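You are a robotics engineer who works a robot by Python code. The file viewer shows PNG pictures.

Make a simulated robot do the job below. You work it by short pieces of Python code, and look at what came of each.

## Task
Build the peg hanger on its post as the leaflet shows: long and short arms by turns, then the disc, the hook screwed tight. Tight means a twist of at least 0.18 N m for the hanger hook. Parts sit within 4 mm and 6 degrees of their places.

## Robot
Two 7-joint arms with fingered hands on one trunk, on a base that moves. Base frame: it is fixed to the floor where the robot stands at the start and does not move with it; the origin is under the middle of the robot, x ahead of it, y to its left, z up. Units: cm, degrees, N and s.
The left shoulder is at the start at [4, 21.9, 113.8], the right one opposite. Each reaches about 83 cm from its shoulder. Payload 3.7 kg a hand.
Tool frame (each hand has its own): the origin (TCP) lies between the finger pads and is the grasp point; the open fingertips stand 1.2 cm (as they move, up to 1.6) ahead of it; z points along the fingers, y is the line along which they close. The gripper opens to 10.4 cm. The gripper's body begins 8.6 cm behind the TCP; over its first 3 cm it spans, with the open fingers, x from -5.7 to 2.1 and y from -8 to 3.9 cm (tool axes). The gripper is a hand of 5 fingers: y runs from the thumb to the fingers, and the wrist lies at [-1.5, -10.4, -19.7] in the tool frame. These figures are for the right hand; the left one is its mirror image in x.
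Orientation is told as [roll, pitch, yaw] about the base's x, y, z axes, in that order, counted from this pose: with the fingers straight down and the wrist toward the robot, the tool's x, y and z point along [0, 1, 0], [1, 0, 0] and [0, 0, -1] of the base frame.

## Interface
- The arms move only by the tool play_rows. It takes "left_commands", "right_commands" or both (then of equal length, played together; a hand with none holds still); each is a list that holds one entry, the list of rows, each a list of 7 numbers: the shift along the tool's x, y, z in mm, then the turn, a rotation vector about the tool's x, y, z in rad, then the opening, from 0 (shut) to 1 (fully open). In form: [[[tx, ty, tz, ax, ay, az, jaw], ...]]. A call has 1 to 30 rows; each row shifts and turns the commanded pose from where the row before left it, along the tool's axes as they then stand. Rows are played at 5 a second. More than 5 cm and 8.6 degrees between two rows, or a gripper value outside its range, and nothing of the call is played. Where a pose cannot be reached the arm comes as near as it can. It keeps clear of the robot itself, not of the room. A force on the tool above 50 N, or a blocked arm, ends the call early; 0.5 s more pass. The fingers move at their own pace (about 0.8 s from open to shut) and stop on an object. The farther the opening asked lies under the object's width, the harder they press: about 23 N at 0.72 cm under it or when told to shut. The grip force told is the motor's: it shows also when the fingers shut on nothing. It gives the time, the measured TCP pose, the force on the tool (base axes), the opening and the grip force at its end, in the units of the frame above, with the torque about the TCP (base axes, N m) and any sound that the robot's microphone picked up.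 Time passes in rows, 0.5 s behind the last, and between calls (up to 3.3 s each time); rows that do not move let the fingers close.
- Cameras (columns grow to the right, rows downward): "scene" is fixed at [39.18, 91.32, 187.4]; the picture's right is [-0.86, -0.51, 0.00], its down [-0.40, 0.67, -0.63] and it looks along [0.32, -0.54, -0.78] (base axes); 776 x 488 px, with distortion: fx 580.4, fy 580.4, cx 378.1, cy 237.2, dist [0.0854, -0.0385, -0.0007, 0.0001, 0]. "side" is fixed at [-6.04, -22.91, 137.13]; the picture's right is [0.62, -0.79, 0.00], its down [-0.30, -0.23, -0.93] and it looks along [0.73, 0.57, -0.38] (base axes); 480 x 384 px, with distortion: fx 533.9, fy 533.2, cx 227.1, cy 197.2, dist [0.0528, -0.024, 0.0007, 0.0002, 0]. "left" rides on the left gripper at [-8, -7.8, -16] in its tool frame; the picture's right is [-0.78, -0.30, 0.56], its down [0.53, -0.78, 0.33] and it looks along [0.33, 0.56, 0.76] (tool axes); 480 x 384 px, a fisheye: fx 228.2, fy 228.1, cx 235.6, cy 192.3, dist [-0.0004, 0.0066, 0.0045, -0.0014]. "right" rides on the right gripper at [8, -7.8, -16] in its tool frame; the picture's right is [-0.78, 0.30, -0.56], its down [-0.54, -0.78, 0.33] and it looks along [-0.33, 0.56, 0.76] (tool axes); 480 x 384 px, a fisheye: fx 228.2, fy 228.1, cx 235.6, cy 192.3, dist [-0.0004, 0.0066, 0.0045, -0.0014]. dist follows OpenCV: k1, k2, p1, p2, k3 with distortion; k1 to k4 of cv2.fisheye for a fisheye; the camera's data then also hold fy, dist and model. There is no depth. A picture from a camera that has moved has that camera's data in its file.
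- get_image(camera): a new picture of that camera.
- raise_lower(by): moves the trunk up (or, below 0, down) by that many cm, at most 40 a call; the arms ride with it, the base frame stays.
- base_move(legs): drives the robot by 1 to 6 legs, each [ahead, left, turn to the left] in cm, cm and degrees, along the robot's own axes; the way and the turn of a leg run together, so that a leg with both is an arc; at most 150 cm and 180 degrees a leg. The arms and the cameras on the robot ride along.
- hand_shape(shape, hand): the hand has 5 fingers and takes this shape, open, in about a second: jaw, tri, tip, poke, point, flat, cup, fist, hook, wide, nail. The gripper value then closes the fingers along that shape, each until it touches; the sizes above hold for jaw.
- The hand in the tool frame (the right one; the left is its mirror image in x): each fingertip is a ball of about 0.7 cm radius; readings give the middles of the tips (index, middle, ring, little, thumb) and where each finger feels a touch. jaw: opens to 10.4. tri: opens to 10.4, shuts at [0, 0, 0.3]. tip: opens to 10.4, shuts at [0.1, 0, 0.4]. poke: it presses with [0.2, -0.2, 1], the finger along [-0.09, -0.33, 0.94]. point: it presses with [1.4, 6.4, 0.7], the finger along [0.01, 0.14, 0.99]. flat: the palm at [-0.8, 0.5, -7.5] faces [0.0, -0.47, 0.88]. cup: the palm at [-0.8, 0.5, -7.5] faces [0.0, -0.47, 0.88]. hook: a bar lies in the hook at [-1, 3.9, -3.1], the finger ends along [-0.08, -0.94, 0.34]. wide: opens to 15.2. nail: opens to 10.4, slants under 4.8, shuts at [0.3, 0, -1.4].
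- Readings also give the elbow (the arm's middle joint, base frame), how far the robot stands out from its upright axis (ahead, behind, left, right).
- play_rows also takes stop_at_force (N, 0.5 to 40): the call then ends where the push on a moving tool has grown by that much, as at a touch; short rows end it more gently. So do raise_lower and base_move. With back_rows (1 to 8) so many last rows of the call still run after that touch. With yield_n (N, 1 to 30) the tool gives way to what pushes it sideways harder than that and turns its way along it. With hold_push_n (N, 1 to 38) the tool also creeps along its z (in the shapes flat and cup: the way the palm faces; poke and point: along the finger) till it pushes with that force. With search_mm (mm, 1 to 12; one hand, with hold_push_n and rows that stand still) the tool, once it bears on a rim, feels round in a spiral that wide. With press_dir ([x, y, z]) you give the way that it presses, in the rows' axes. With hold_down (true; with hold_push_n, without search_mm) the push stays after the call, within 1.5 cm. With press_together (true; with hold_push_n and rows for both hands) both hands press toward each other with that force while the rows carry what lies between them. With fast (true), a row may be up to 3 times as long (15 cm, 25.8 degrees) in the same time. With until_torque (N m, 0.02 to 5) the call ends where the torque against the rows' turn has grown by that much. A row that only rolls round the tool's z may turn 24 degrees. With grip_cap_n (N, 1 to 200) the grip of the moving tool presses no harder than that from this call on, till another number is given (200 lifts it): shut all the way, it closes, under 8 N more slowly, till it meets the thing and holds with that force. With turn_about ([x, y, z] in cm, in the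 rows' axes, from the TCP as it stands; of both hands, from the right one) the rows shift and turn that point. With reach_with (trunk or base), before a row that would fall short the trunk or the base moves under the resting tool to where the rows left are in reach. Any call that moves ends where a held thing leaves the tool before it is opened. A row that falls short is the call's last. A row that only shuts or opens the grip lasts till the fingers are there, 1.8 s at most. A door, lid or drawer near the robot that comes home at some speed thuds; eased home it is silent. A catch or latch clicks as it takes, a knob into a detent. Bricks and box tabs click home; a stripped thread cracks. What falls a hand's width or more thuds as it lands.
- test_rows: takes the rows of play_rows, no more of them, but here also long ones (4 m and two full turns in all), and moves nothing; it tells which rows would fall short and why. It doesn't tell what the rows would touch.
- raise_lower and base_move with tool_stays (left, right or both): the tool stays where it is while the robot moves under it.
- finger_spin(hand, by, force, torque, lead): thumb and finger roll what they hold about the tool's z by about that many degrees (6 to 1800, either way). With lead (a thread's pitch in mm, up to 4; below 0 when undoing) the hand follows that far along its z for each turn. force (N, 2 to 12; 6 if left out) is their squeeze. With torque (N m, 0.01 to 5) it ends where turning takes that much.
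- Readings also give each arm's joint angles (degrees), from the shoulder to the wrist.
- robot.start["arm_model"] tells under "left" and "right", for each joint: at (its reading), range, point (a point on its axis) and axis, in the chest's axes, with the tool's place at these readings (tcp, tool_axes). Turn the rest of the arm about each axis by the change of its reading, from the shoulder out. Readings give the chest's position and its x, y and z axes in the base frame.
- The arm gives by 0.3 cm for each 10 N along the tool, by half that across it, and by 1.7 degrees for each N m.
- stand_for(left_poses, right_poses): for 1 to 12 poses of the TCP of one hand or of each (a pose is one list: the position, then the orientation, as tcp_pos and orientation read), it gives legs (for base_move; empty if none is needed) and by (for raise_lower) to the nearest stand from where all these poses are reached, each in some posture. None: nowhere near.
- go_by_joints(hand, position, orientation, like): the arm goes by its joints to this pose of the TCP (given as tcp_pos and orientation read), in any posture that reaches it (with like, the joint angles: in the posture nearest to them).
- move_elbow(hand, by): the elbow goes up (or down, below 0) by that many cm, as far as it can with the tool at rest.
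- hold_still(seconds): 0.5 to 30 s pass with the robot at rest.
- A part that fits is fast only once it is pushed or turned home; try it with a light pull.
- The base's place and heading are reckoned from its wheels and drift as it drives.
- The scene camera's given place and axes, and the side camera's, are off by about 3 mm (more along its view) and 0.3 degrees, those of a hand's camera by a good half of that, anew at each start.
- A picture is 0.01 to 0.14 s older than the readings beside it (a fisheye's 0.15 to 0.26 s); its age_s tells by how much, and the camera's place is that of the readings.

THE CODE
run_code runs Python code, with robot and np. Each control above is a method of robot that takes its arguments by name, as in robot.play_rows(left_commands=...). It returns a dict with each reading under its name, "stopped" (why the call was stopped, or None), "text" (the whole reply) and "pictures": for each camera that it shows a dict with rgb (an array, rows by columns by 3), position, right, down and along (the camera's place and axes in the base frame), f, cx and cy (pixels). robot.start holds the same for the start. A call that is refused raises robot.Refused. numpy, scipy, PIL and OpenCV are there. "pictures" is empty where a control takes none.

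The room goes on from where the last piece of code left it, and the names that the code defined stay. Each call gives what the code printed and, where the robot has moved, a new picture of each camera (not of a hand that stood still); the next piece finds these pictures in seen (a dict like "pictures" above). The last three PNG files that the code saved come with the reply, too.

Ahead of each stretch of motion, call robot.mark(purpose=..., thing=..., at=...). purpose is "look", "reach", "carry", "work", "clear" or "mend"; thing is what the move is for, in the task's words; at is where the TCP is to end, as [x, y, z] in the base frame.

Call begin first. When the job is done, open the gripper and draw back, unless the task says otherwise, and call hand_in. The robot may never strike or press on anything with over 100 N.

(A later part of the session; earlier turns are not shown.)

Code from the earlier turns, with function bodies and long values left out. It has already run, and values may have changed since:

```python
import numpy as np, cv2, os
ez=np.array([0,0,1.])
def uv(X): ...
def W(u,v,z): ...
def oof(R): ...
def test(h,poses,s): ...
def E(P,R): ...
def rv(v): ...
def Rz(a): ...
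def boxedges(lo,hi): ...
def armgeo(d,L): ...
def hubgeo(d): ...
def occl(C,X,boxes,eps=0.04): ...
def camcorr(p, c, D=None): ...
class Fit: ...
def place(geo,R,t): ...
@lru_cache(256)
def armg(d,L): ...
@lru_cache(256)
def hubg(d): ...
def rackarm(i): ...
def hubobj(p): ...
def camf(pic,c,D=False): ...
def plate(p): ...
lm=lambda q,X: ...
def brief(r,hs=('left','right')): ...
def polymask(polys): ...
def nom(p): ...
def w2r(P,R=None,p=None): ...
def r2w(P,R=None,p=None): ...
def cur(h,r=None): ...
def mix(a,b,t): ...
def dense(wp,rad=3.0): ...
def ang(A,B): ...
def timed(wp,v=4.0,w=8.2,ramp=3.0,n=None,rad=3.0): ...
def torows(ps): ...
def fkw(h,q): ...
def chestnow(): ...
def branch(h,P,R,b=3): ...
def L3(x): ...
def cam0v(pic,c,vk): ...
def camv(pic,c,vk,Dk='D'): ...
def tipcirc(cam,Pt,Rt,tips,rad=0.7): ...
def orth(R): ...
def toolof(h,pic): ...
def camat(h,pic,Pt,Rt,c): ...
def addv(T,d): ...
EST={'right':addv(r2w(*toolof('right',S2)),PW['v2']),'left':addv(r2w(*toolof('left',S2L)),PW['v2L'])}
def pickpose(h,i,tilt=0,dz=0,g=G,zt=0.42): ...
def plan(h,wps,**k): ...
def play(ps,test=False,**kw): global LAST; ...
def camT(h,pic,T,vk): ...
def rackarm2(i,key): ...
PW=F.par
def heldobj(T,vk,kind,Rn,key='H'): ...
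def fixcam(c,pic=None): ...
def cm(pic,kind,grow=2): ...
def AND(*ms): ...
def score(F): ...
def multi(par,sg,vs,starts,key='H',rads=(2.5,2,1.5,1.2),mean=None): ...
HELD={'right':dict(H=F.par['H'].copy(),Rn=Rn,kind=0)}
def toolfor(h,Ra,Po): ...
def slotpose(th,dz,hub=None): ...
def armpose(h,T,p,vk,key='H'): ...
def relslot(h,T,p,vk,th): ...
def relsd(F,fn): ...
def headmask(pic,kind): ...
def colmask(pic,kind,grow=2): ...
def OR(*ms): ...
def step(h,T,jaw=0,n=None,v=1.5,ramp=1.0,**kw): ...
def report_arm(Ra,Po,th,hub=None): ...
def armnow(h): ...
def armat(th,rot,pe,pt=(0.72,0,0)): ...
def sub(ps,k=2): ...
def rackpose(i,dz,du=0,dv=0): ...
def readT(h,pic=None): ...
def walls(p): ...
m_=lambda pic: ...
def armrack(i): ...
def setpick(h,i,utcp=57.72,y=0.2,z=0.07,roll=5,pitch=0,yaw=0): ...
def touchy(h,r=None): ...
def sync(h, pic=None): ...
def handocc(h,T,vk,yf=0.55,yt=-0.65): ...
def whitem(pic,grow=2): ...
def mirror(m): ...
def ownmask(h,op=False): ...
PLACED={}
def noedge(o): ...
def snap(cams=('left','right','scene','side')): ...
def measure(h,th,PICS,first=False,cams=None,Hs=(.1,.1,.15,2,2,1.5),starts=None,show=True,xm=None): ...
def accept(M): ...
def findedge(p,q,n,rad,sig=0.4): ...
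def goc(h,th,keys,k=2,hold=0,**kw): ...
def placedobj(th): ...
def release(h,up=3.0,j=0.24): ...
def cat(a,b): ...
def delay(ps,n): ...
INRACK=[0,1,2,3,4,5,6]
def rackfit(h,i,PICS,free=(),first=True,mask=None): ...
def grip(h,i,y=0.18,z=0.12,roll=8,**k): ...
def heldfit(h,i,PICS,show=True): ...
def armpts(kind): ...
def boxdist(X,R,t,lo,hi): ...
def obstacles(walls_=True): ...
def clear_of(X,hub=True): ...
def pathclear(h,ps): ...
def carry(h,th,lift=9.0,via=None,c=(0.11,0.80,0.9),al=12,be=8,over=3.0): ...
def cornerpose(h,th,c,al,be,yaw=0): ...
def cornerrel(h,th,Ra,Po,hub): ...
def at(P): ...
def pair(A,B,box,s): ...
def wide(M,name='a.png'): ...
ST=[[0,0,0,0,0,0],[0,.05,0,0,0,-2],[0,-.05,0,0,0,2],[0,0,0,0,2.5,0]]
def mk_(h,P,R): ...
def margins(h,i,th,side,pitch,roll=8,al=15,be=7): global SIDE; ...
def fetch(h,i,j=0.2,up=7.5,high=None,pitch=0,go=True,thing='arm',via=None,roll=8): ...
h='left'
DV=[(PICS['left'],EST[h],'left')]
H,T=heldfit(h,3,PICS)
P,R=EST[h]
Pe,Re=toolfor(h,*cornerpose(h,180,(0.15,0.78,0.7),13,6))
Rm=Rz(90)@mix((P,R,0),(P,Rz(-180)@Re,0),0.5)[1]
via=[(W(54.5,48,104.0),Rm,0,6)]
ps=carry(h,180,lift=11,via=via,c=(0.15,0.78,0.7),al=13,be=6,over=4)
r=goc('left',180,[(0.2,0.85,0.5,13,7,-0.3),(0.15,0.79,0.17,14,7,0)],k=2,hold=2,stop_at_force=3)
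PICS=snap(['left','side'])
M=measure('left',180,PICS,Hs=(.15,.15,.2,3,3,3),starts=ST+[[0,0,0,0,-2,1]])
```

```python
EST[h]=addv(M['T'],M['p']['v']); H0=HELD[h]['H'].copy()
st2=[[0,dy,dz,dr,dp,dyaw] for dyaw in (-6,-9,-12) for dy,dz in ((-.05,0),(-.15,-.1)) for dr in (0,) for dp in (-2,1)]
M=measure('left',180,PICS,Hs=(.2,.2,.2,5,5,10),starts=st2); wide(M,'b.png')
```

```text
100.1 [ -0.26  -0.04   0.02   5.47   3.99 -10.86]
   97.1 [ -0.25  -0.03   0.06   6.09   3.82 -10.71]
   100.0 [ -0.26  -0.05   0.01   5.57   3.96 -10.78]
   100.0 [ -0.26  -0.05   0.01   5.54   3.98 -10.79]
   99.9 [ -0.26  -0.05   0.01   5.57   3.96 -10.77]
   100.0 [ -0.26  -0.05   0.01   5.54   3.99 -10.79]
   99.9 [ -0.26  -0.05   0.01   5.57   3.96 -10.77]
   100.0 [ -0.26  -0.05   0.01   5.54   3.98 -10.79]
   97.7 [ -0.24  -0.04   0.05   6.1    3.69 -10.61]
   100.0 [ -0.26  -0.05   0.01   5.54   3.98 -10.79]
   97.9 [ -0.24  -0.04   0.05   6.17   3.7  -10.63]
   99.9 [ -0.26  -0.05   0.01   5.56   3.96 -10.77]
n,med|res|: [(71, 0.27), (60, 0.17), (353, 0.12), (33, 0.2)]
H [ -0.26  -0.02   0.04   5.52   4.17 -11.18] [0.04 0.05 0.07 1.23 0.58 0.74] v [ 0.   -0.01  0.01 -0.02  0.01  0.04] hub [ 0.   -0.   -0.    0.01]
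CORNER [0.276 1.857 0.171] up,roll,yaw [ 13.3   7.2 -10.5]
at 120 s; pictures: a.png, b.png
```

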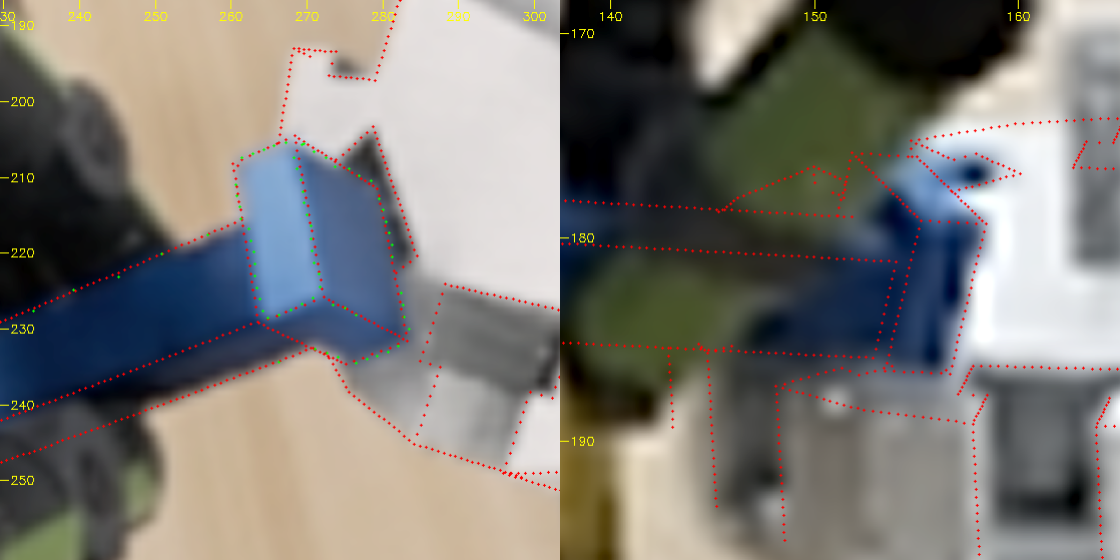

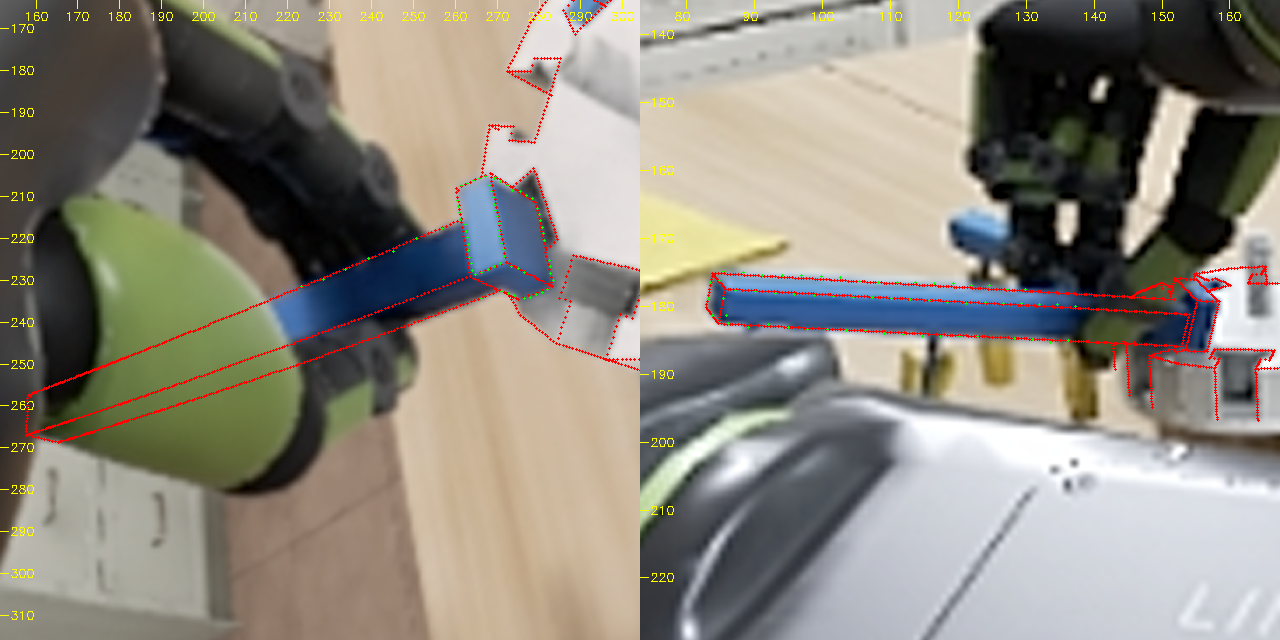

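```python
accept(M); P,R=EST[h]
robot.mark(purpose='mend',thing='fourth long arm, yawed in the fingers',at=at(P+0.3*ez))
r=play({h:[(P,R,0),(P+0.15*ez,R,0),(P+0.3*ez,R,0),(P+0.3*ez,R,0),(P+0.3*ez,R,0),(P+0.3*ez,R,0)]},grip_cap_n=14)
print(r['left_fingertips'],r['left_touch'])
PICS=snap(['left','side']) 
st2=[[0,dy,0,0,dp,dyaw] for dyaw,dy in ((-4,0),(0,0),(4,.03),(8,.06),(11,.1),(14,.1)) for dp in (-2,0)]
M=measure('left',180,PICS,Hs=(.2,.2,.2,5,5,10),starts=st2); wide(M,'b.png')
```

```text
stopped: None t 121.1 base [18.68, 46.68, -11.0] chest [19.22, 46.54, 114.2]
left [64.21, 54.44, 98.67] [16.4, -14.4, 77.1] F [-0.8, -0.8, -0.2] M [0.0, 0.01, -0.01] w 0.7 g 14.0 q [117.3, 6.9, -127.0, 87.2, 111.4, -114.4, 147.8]
  est-read [-0.1  -0.01  0.39] [-0.2   0.12  0.45]
   ["left joints allow a turn about the tool's z of: [260.0, -30.0]"]
[[-0.91, 0.91, 0.43], [0.81, 1.02, 0.24], [2.47, -0.42, -6.6], [3.71, -0.5, -7.05], [0.1, -1.12, 0.28]] [[-0.9, 0.42, 0.37], [0.76, 0.59, 0.38], None, None, [0.0, -0.7, 0.39]]
   33.3 [ -0.27  -0.1    0.1    3.84   0.09 -11.45]
   41.0 [ -0.26  -0.05   0.29   3.83   1.81 -11.68]
   35.3 [ -0.39  -0.03  -0.01  -1.14   2.42 -11.07]
   82.2 [-0.38  0.18  0.22  4.8   5.15 -9.93]
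   97.1 [-0.36  0.06  0.17  4.19  3.53 -6.92]
   99.3 [-0.36  0.03  0.15  4.24  3.35 -6.45]
   110.1 [-0.37 -0.06  0.05  3.77  3.11 -5.15]
   110.1 [-0.38 -0.06  0.05  3.75  3.12 -5.15]
   99.1 [-0.38 -0.13 -0.01  3.82  2.72 -4.03]
   90.3 [-0.41 -0.24 -0.11  4.44  2.92 -3.15]
   55.0 [-0.44 -0.34 -0.14  8.73  3.81 -1.3 ]
   35.0 [-0.51 -0.   -0.    3.23  6.29 -0.4 ]
n,med|res|: [(91, 0.22), (60, 0.13), (348, 0.15), (36, 0.19)]
H [-0.37 -0.06  0.05  3.73  3.12 -5.14] [0.03 0.04 0.07 1.17 0.41 0.23] v [ 0.08 -0.04 -0.02 -0.04 -0.02  0.04] hub [-0.    0.   -0.    0.06]
CORNER [-0.026  1.533  0.35 ] up,roll,yaw [13.6  9.8 -4.7]
at 121 s; pictures: scene, side, a.png, b.png
```

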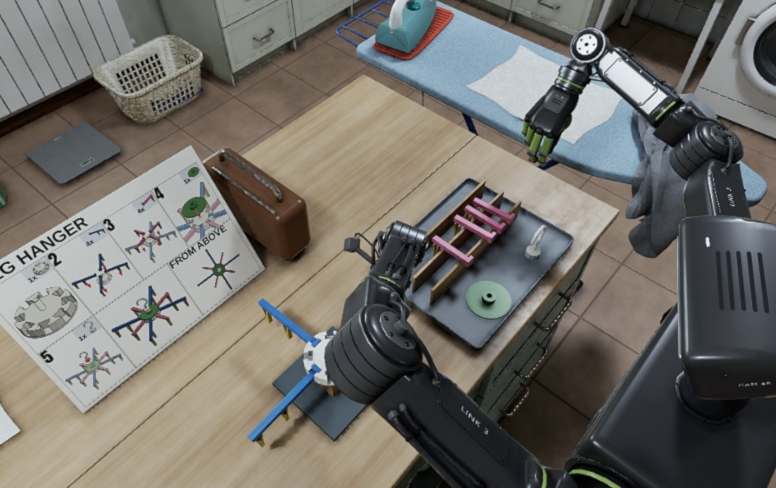

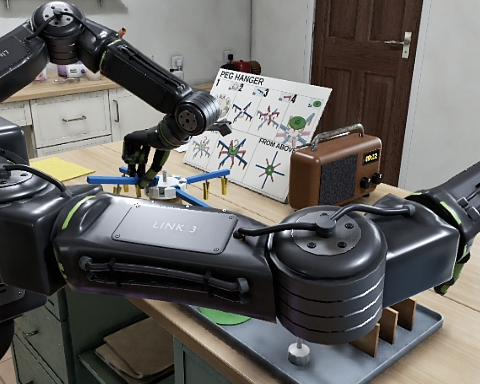

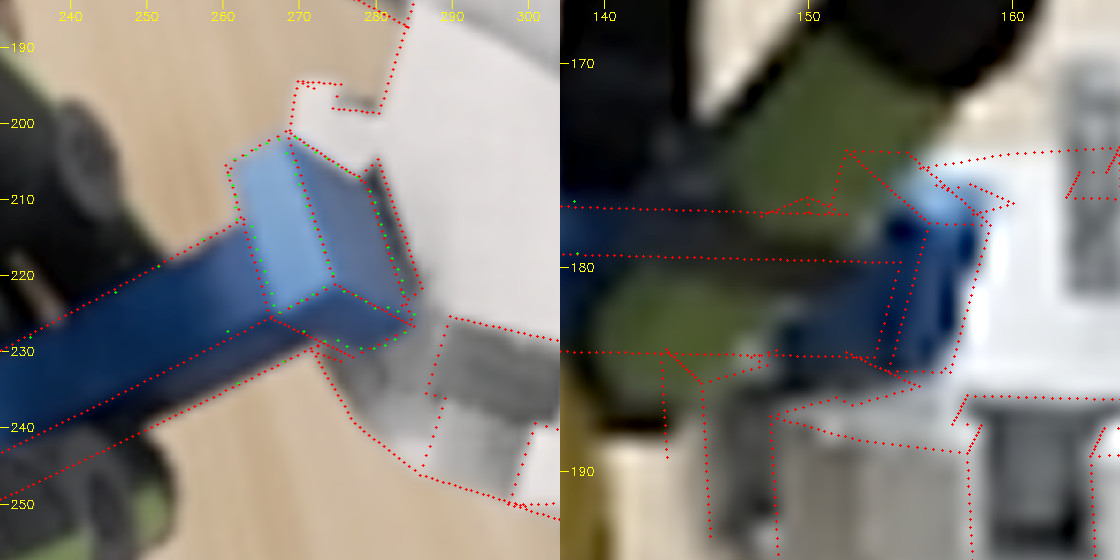

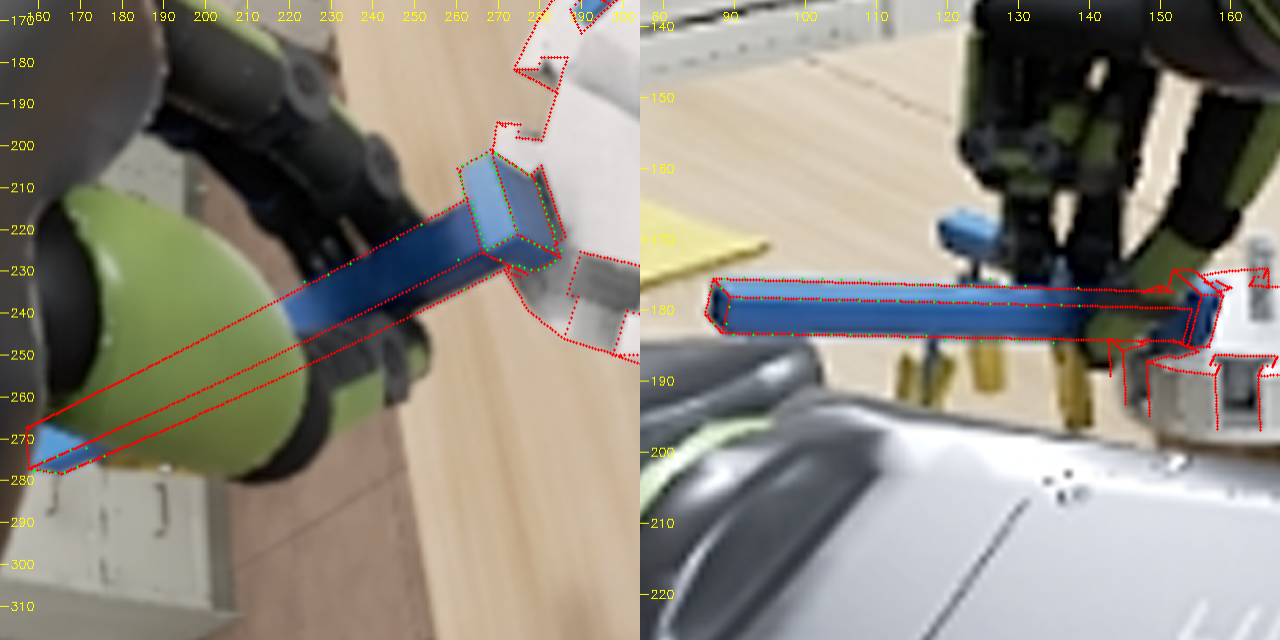

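```python
accept(M)
robot.mark(purpose='carry',thing='fourth long arm to its hub slot',at=at(toolfor(h,*cornerpose(h,180,(0,.885,-1.71),0,0))[0]))
r=goc('left',180,[(0.1,1.05,0.36,13.5,8,-2),(0.17,0.79,0.2,14,7,0)],k=2,hold=2,stop_at_force=3)
PICS=snap(['left','side']) 
ST2=[[0,dy,0,0,dp,dyaw] for dyaw,dy in ((-4,-.03),(0,0),(2.5,.03),(5,.06),(5,.15)) for dp in (-1,1)]
M=measure('left',180,PICS,Hs=(.2,.15,.15,4,4,6),starts=ST2); wide(M,'b.png')
```

```text
stopped: None t 122.8 base [18.68, 46.68, -11.0] chest [19.22, 46.55, 114.2]
left [64.12, 55.13, 98.52] [16.9, -12.3, 82.1] F [0.8, -0.3, -0.5] M [0.04, -0.02, 0.0] w 0.69 g 13.8 q [116.8, 9.1, -126.9, 85.9, 113.9, -114.5, 149.5]
  est-read [-0.11 -0.2   0.34] [-0.45 -0.3   0.37]
   ["left joints allow a turn about the tool's z of: [270.0, -30.0]"]
   [[-0.91, 0.91, 0.43], [0.81, 1.02, 0.24]] [-0.01, -1.18, 0.29] [[-0.93, 0.33, 0.39], [0.91, 0.53, 0.28], None, None, [-0.14, -0.69, 0.38]]
   62.4 [-0.63 -0.22 -0.01  0.74  4.91 -8.88]
   64.5 [-0.61 -0.21  0.01  0.5   4.82 -8.81]
   84.3 [-0.41  0.14  0.23  4.63  2.66 -5.03]
   108.0 [-0.43 -0.04  0.06  4.03  2.12 -2.42]
   106.9 [-0.42 -0.04  0.07  4.05  2.04 -2.4 ]
   106.9 [-0.43 -0.04  0.07  4.03  2.07 -2.41]
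   106.8 [-0.43 -0.04  0.07  3.99  2.07 -2.39]
   96.6 [-0.45 -0.18 -0.06  3.48  1.71 -0.42]
   106.8 [-0.43 -0.04  0.07  4.01  2.03 -2.38]
   96.8 [-0.45 -0.18 -0.07  3.44  1.68 -0.37]
n,med|res|: [(78, 0.2), (57, 0.07), (379, 0.12), (40, 0.18)]
H [-0.43 -0.05  0.05  4.09  2.14 -2.44] [0.03 0.04 0.07 1.06 0.4  0.22] v [ 0.05  0.07 -0.02  0.2   0.32  0.04] hub [-0.02  0.02 -0.    0.03]
CORNER [0.046 0.536 0.116] up,roll,yaw [15.1  7.2  2.8]
at 123 s; pictures: scene, left, side, a.png, b.png
```

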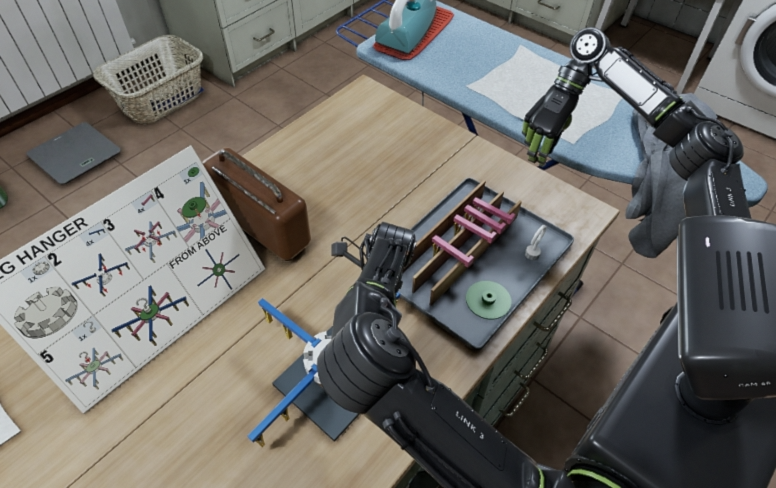

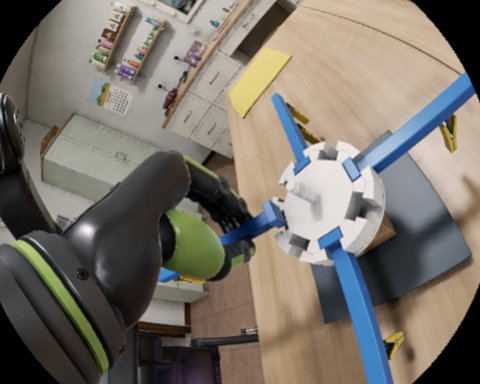

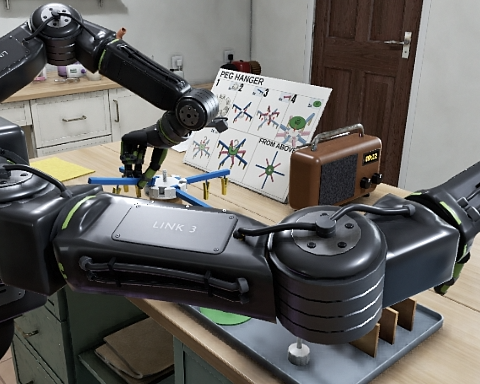

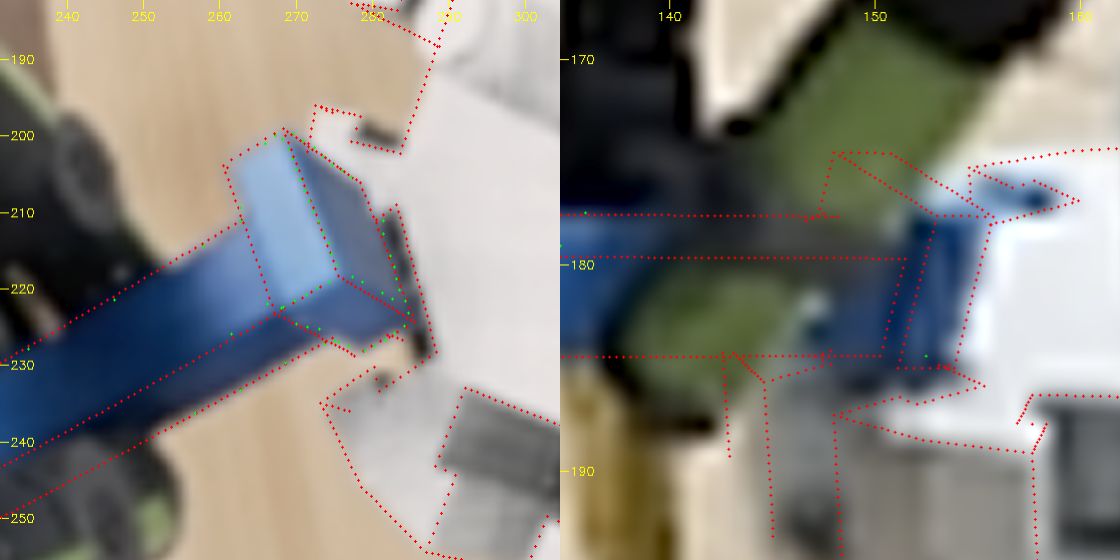

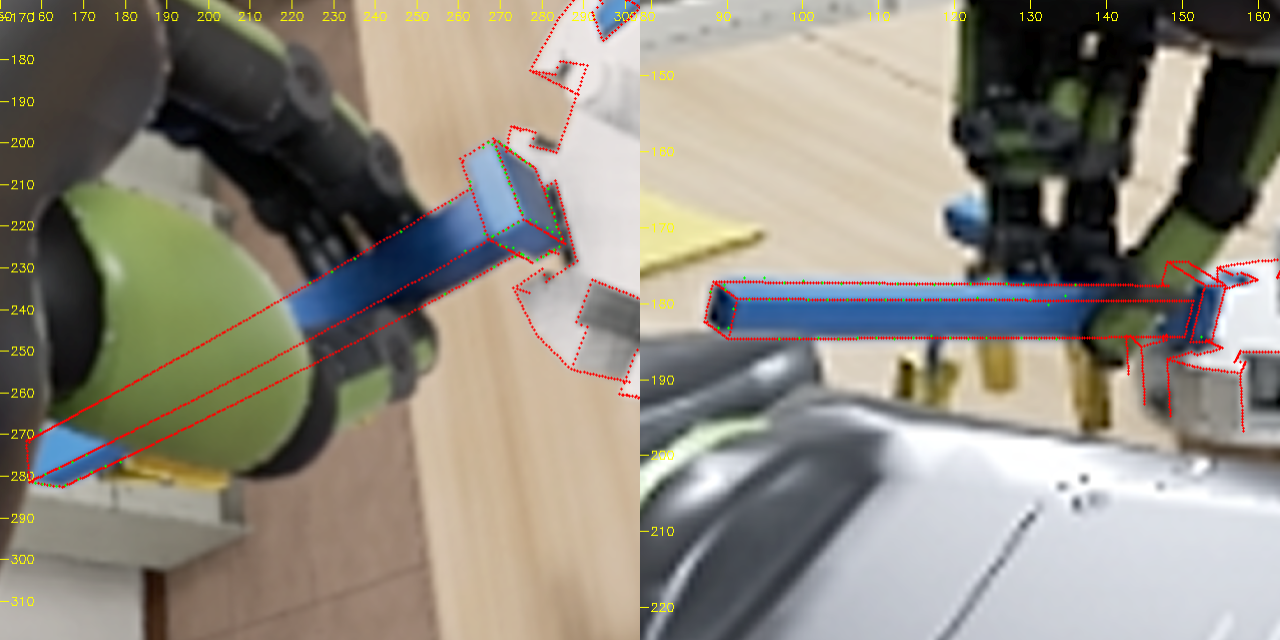

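```python
accept(M)
r=goc('left',180,[(0.17,0.76,0.07,15,7,0.5),(0.14,0.83,-0.08,15,7,-0.3),(0.05,0.90,-0.19,15,7,-0.6)],k=2,hold=1,stop_at_force=2.5)
PICS=snap(['left','side']) 
ST2=[[0,dy,0,0,dp,dyaw] for dyaw,dy in ((-3,-.03),(0,0),(2.5,.03)) for dp in (0,2)]
M=measure('left',180,PICS,Hs=(.15,.1,.12,3,3,4),starts=ST2)
```

```text
stopped: None t 124.4 base [18.68, 46.68, -11.0] chest [19.22, 46.55, 114.2]
left [64.11, 55.13, 98.18] [16.9, -11.8, 79.0] F [0.0, -0.2, -0.5] M [-0.03, -0.01, -0.01] w 0.69 g 14.0 q [116.9, 9.3, -126.5, 87.6, 112.1, -113.4, 148.0]
  est-read [-0.03 -0.27  0.36] [-0.32  0.21  0.15]
   ["left joints allow a turn about the tool's z of: [260.0, -40.0]"]
   [[-0.91, 0.91, 0.43], [0.81, 1.02, 0.24]] [-0.01, -1.18, 0.29] [[-0.87, 0.43, 0.48], [0.78, 0.5, 0.31], None, None, [-0.1, -0.68, 0.29]]
   67.3 [-0.48  0.12  0.21  5.2   2.88 -5.16]
   102.9 [-0.47 -0.07  0.02  3.79  2.66 -2.53]
   103.7 [-0.48 -0.07  0.02  3.79  2.65 -2.5 ]
   104.7 [-0.48 -0.07  0.02  3.76  2.63 -2.49]
   103.9 [-0.49 -0.09 -0.    3.91  2.8  -2.49]
   91.1 [-0.48 -0.19 -0.08  3.34  2.09 -0.39]
n,med|res|: [(77, 0.27), (55, 0.09), (352, 0.12), (37, 0.21)]
H [-0.46 -0.06  0.02  3.76  2.66 -2.49] [0.03 0.03 0.06 1.05 0.39 0.22] v [-0.    0.12  0.02  0.13 -0.1   0.13] hub [ 0.01 -0.01 -0.   -0.07]
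CORNER [ 0.032  0.79  -0.128] up,roll,yaw [14.4  7.4 -0.5]
at 124 s; pictures: scene, left, side, a.png
```

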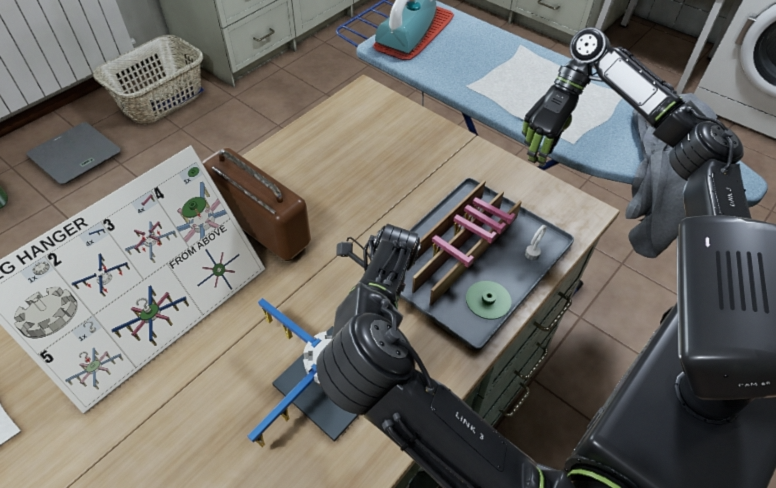

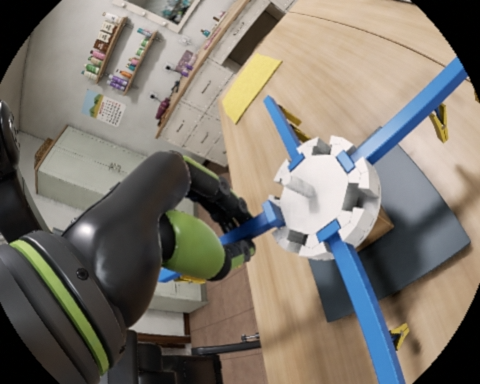

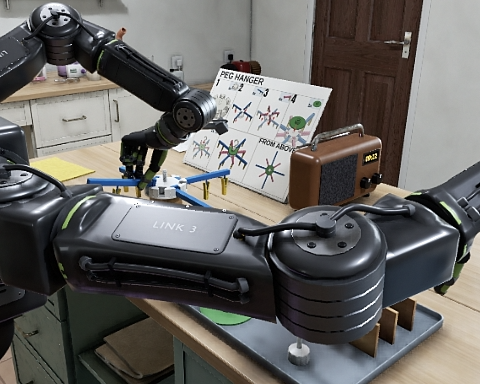

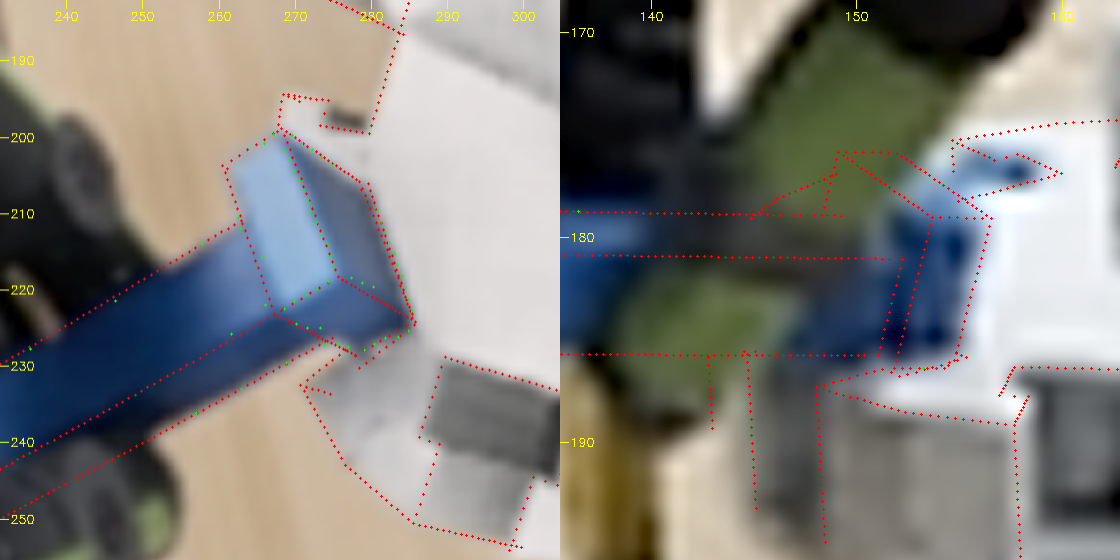

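```python
accept(M)
r=goc('left',180,[(0.02,0.885,-0.19,14,7,-0.3),(0.015,0.89,-0.29,12,6.5,0),(0.015,0.885,-0.38,9,5,0)],k=2,hold=1,stop_at_force=2.5)
PICS=snap(['left','side']) 
M=measure('left',180,PICS,Hs=(.15,.1,.12,3,3,4),starts=ST2)
```

```text
stopped: None t 126.0 base [18.68, 46.68, -11.0] chest [19.21, 46.59, 114.2]
left [64.03, 54.76, 97.57] [11.2, -9.1, 80.3] F [0.3, 0.3, -0.2] M [0.01, -0.04, 0.02] w 0.69 g 14.0 q [118.2, 11.5, -125.7, 92.9, 110.8, -108.9, 154.2]
  est-read [-0.09  0.18  0.35] [0.07 0.25 0.48]
   ["left joints allow a turn about the tool's z of: [310.0, -40.0]"]
   [[-0.91, 0.91, 0.43], [0.81, 1.02, 0.24]] [-0.08, -1.22, 0.25] [[-0.94, 0.39, 0.46], [0.76, 0.44, 0.19], None, None, [-0.12, -0.76, 0.31]]
   55.6 [-0.44  0.13  0.24  1.85  3.38 -3.38]
   61.7 [-0.41  0.2   0.29  3.78  3.11 -3.11]
   80.6 [-0.42  0.03  0.17  3.86  2.14 -0.12]
   79.9 [-0.42  0.03  0.16  3.77  2.18 -0.15]
   79.9 [-0.42  0.03  0.16  3.76  2.18 -0.14]
   80.0 [-0.42  0.03  0.16  3.83  2.2  -0.16]
n,med|res|: [(67, 0.18), (37, 0.16), (381, 0.14), (36, 0.2)]
H [-0.45 -0.02  0.07  3.79  2.5  -0.36] [0.03 0.04 0.07 1.33 0.46 0.27] v [-0.06 -0.17  0.   -0.11  0.22 -0.02] hub [ 0.    0.01 -0.    0.86]
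CORNER [ 0.049  0.853 -0.423] up,roll,yaw [9.2 5.1 1.2]
at 126 s; pictures: scene, left, side, a.png
```

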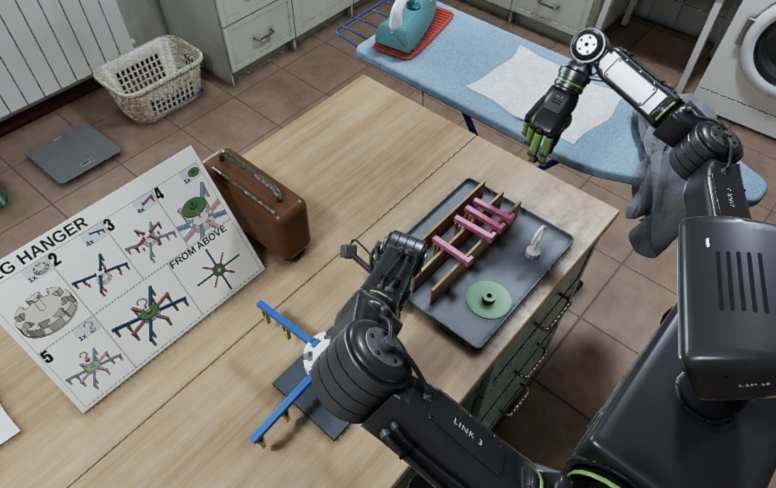

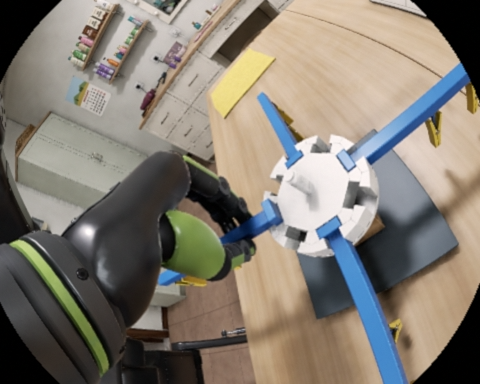

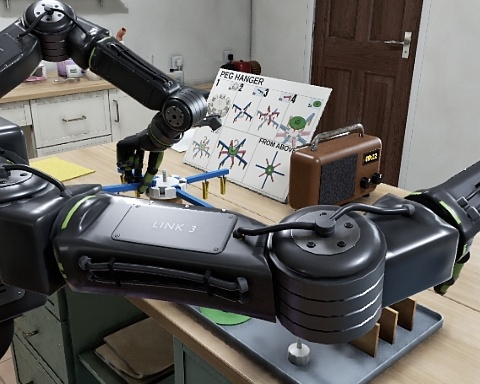

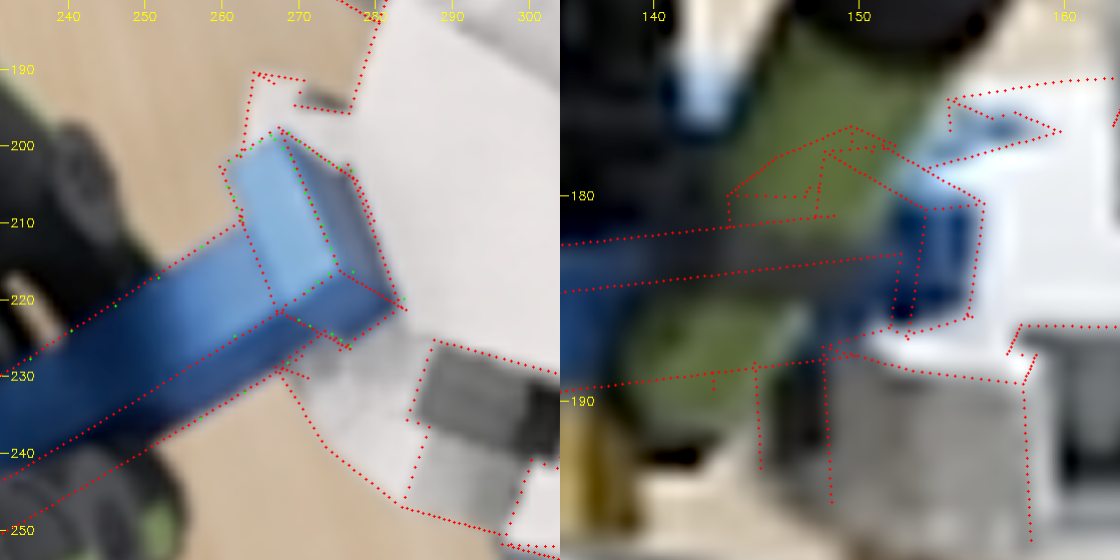

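```python
accept(M)
r=goc('left',180,[(0.045,0.85,-0.50,5,2.5,0.3),(0.04,0.85,-0.68,2,0.8,0),(0.04,0.85,-1.1,0.5,0,0),(0.04,0.85,-1.55,0.3,0,0),(0.04,0.85,-1.74,0.3,0,0)],k=2,hold=2,stop_at_force=3.5)
PICS=snap(['left','side']) 
M=measure('left',180,PICS,Hs=(.15,.1,.12,3,3,4),starts=ST2)
```

```text
stopped: None t 129.0 base [18.68, 46.68, -11.0] chest [19.19, 46.58, 114.15]
left [63.98, 55.1, 95.52] [2.7, -4.0, 80.2] F [0.4, 0.3, 2.3] M [-0.01, -0.03, 0.05] w 0.77 g 14.3 q [119.7, 15.4, -126.6, 102.1, 105.9, -99.6, 162.4]
  est-read [-0.19 -0.14  0.41] [-0.19  0.12  0.26]
   ["left joints allow a turn about the tool's z of: [320.0, -30.0]"]
   [[-0.91, 0.91, 0.43], [1.06, 1.03, 0.34]] [0.03, -1.14, 0.31] [[-0.97, 0.51, 0.39], [1.0, 0.53, 0.33], None, None, [0.02, -0.66, 0.3]]
   26.5 [-0.37  0.06  0.1   2.91  2.32 -2.16]
   30.4 [-0.42  0.09  0.05  2.17  2.97 -2.16]
   54.7 [-0.54 -0.07 -0.1   1.47  5.08 -0.8 ]
   54.5 [-0.54 -0.07 -0.09  1.51  5.04 -0.77]
   54.5 [-0.54 -0.06 -0.08  1.45  5.02 -0.76]
   38.7 [-0.55 -0.18 -0.15 -0.81  5.19  1.75]
n,med|res|: [(66, 0.17), (7, 0.26), (381, 0.14), (28, 0.17)]
H [-0.49 -0.01  0.04  2.05  4.62 -0.63] [0.04 0.05 0.08 1.46 0.34 0.26] v [ 0.13  0.02 -0.09 -0.02 -0.04  0.17] hub [ 0.04  0.02  0.   -0.16]
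CORNER [-0.106  0.842 -1.694] up,roll,yaw [-1.8  1.7 -0. ]
at 129 s; pictures: scene, left, side, a.png
```

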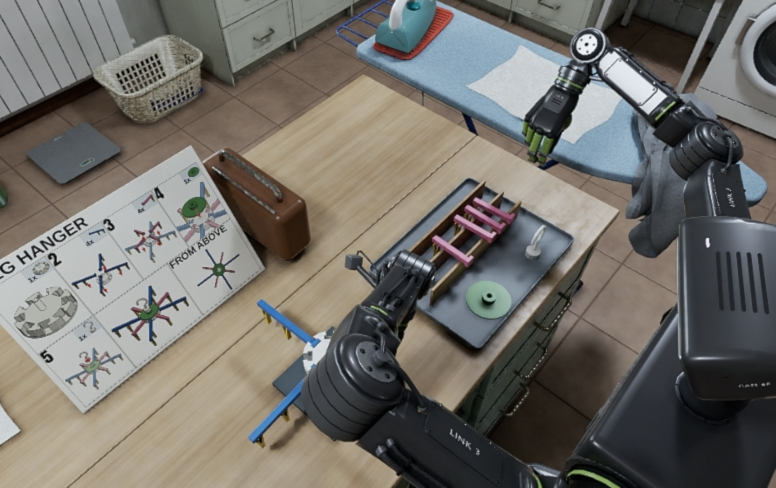

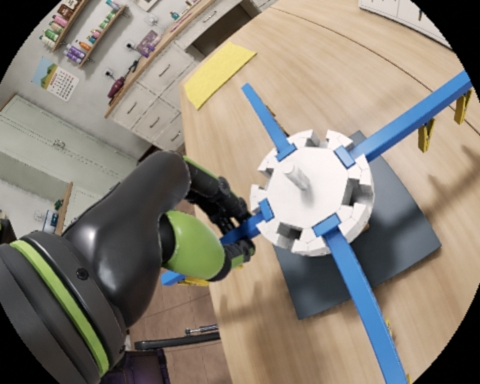

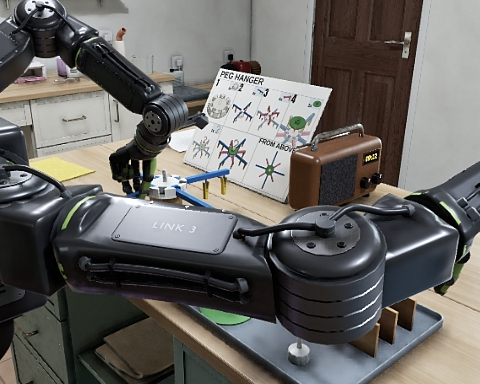

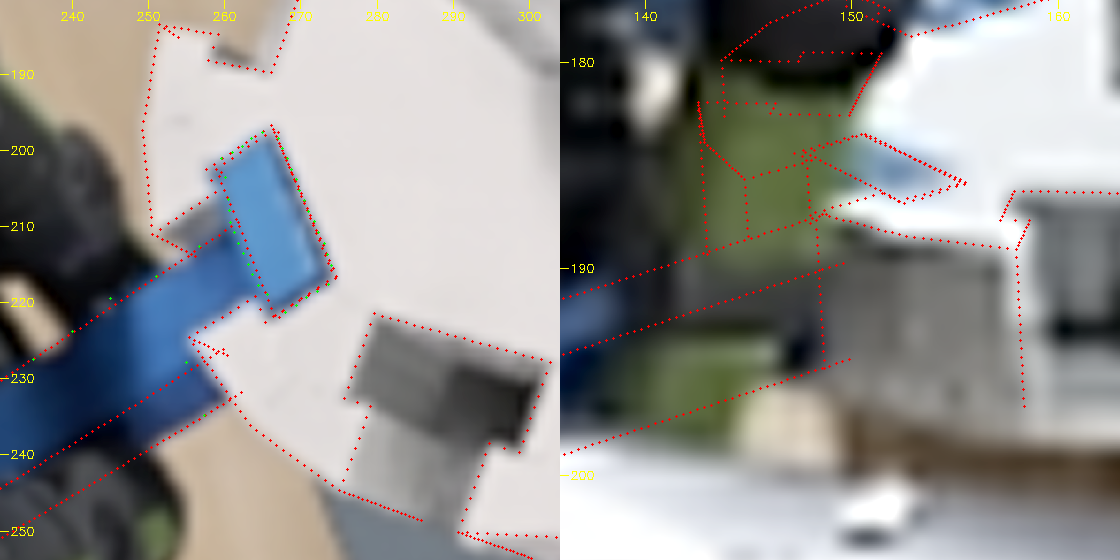

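```python
accept(M); PLACED[180]=0
h='left'; P,R=EST[h]
Pk,Rk=setpick(h,2,y=0.18,z=0.12,roll=8)
Rm=Rz(-90)@mix((P,R,0),(P,Rz(180)@Rk,0),0.5)[1]
ps=fetch(h,2,j=0.22,up=6.5,thing='first short arm in the rack',via=[(W(55,49,101.5),Rm,0.23,6)],high=100)
PICS=snap(['left','scene'])
p,T=rackfit(h,2,PICS,free=(2,4))
```

```text
[52.5 66.3 95.9] [ 2.7 -3.9 80.7] 0.24 12
[52.5 66.3 98.5] [ 2.7 -3.9 80.7] 0.24 14
[ 52.8  64.2 102.2] [ 2.4 -4.  69.7] 0.24 17
[ 53.2  61.1 102.2] [ 2.  -4.3 53.4] 0.24 21
[ 53.7  57.9 102. ] [ 1.7 -4.6 37. ] 0.24 25
[ 54.2  54.8 101.8] [ 1.4 -5.  20.7] 0.23 29
[ 54.6  51.6 101.6] [ 1.3 -5.4  4.3] 0.23 32
[ 55.1  48.5 101.4] [  1.1  -5.8 -12. ] 0.23 38
[ 55.6  45.3 101.2] [  0.8  -6.1 -28.4] 0.23 41
[ 56.1  42.2 100.9] [  0.4  -6.4 -44.7] 0.23 42
[ 56.6  39.  100.6] [  0.1  -6.8 -61. ] 0.22 40
[ 57.   35.9 100.4] [ -0.   -7.3 -77.4] 0.22 36
[57.5 32.8 99.8] [ -0.   -7.8 -93.8] 0.22 29
[57.7 31.6 96. ] [  0.   -8.  -99.8] 0.22 26
27 rows; every row is in reach
stopped: None t 129.9 base [18.68, 46.68, -11.1] chest [19.2, 46.57, 114.15]
left [63.96, 55.08, 95.48] [2.8, -4.0, 80.2] F [0.8, 0.0, 0.0] M [0.04, 0.02, 0.0] w 2.31 g 0.0 q [119.7, 15.4, -126.6, 102.1, 105.9, -99.6, 162.4]
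  est-read [-0.05 -0.11  0.46] [-0.08 -0.07  0.12]
   ["left joints allow a turn about the tool's z of: [320.0, -30.0]"]
stopped: None t 136.4 base [18.68, 46.68, -11.0] chest [19.2, 46.28, 114.15]
left [62.02, 20.05, 95.21] [0.2, -8.3, -100.3] F [-0.3, 0.1, -0.6] M [-0.02, 0.0, -0.02] w 2.31 g 0.1 q [91.2, 3.8, -93.5, 72.2, 112.7, -45.4, -30.0]
  est-read [ 0.44 -0.14  0.19] [0.33 0.14 0.14]
   ["left joints allow a turn about the tool's z of: [50.0, -20.0]"]
   281.5 [-0.25  0.52  0.22 -0.03 -0.15  0.  ]
   195.7 [ 0.35  0.42  0.2  -0.04  0.   -0.02]
   281.4 [-0.26  0.52  0.23 -0.   -0.14  0.01]
   281.5 [-0.25  0.53  0.22 -0.04 -0.15 -0.  ]
   281.4 [-0.26  0.52  0.23 -0.   -0.14  0.01]
n,med|res|: [(416, 0.15), (157, 0.11)]
v [-0.26  0.52  0.22 -0.02 -0.14  0.  ] [0.02 0.02 0.02 0.13 0.17 0.07] [(2, array([ 0.07,  0.37, -2.23])), (4, array([ 0.  , -0.38,  1.52]))]
at 136 s; pictures: scene, left, side, a.png
```

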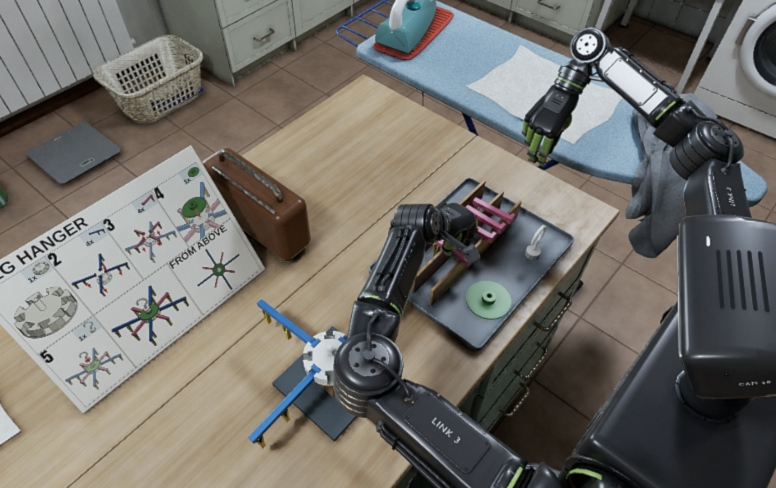

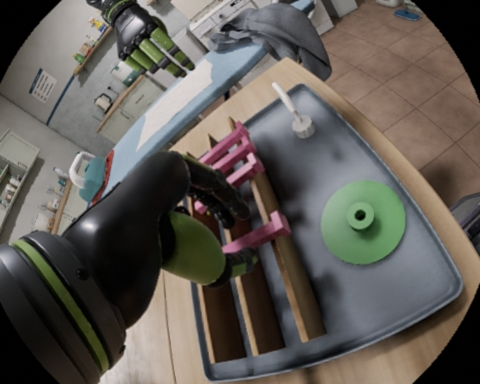

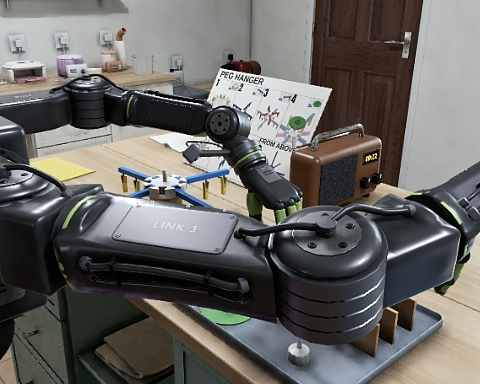

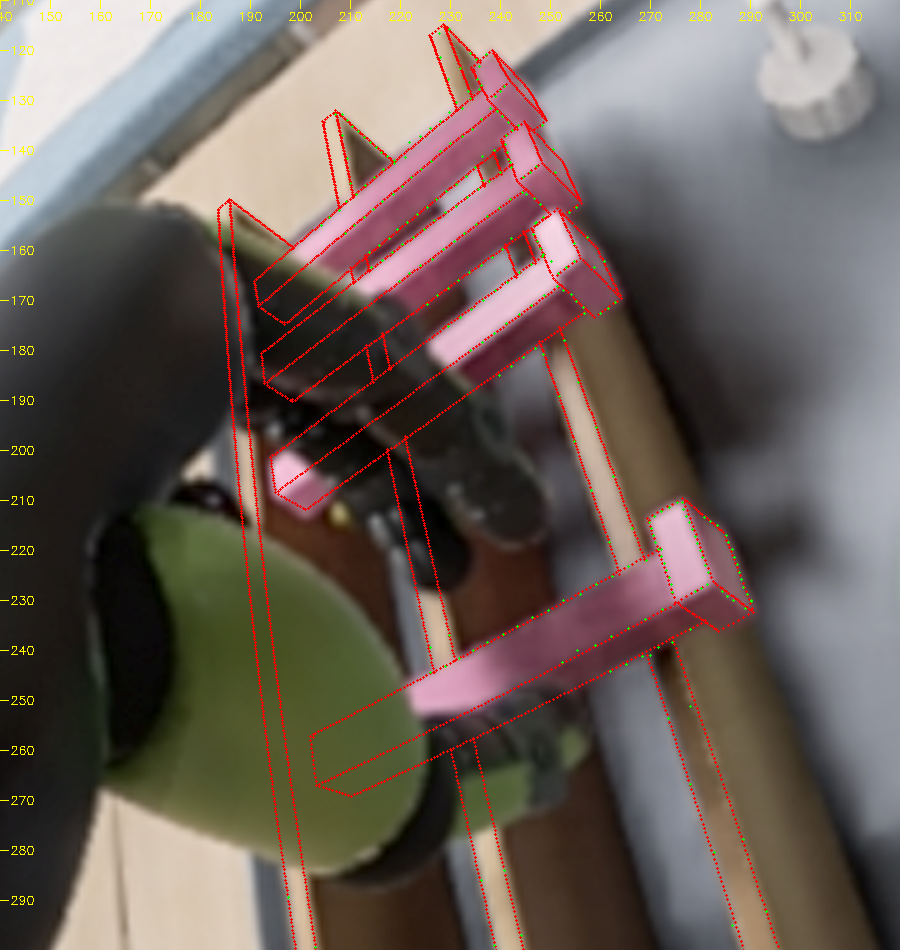

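```python
EST[h]=addv(T,p['v'])
for k in (2,4): PW['a%d'%k]=p['a%d'%k].copy()
DV.append((PICS['left'],EST[h],'left'))
r=grip(h,2)
PICS=snap(['left','scene'])
H,T=heldfit(h,2,PICS); DV.append((PICS['left'],T,'left'))
```

```text
stopped: None t 139.1 base [18.68, 46.68, -11.0] chest [19.21, 46.27, 114.15]
left [62.5, 19.8, 92.65] [0.1, -8.1, -102.7] F [0.2, -0.2, -0.4] M [0.01, 0.04, 0.05] w 0.88 g 14.3 q [87.3, 2.1, -92.5, 68.0, 113.0, -47.0, -36.1]
  est-read [0.01 0.33 0.55] [0.12 0.08 0.33]
   ["left joints allow a turn about the tool's z of: [40.0, -20.0]"]
[[-0.84, 1.0, 0.37], [0.91, 0.82, 0.24], [2.44, -0.73, -5.93], [3.6, -0.82, -6.56], [-0.08, -1.3, 0.25]] [[-0.77, 0.49, 0.36], [0.89, 0.35, 0.25], None, None, [0.03, -0.68, 0.31]]
v [ 0.1  -0.03  0.01  0.03 -0.24 -0.11] H [-0.36  0.07  0.1   8.49  0.17  0.94] score 50 touch y -0.13
at 139 s; pictures: scene, left, side, a.png
```

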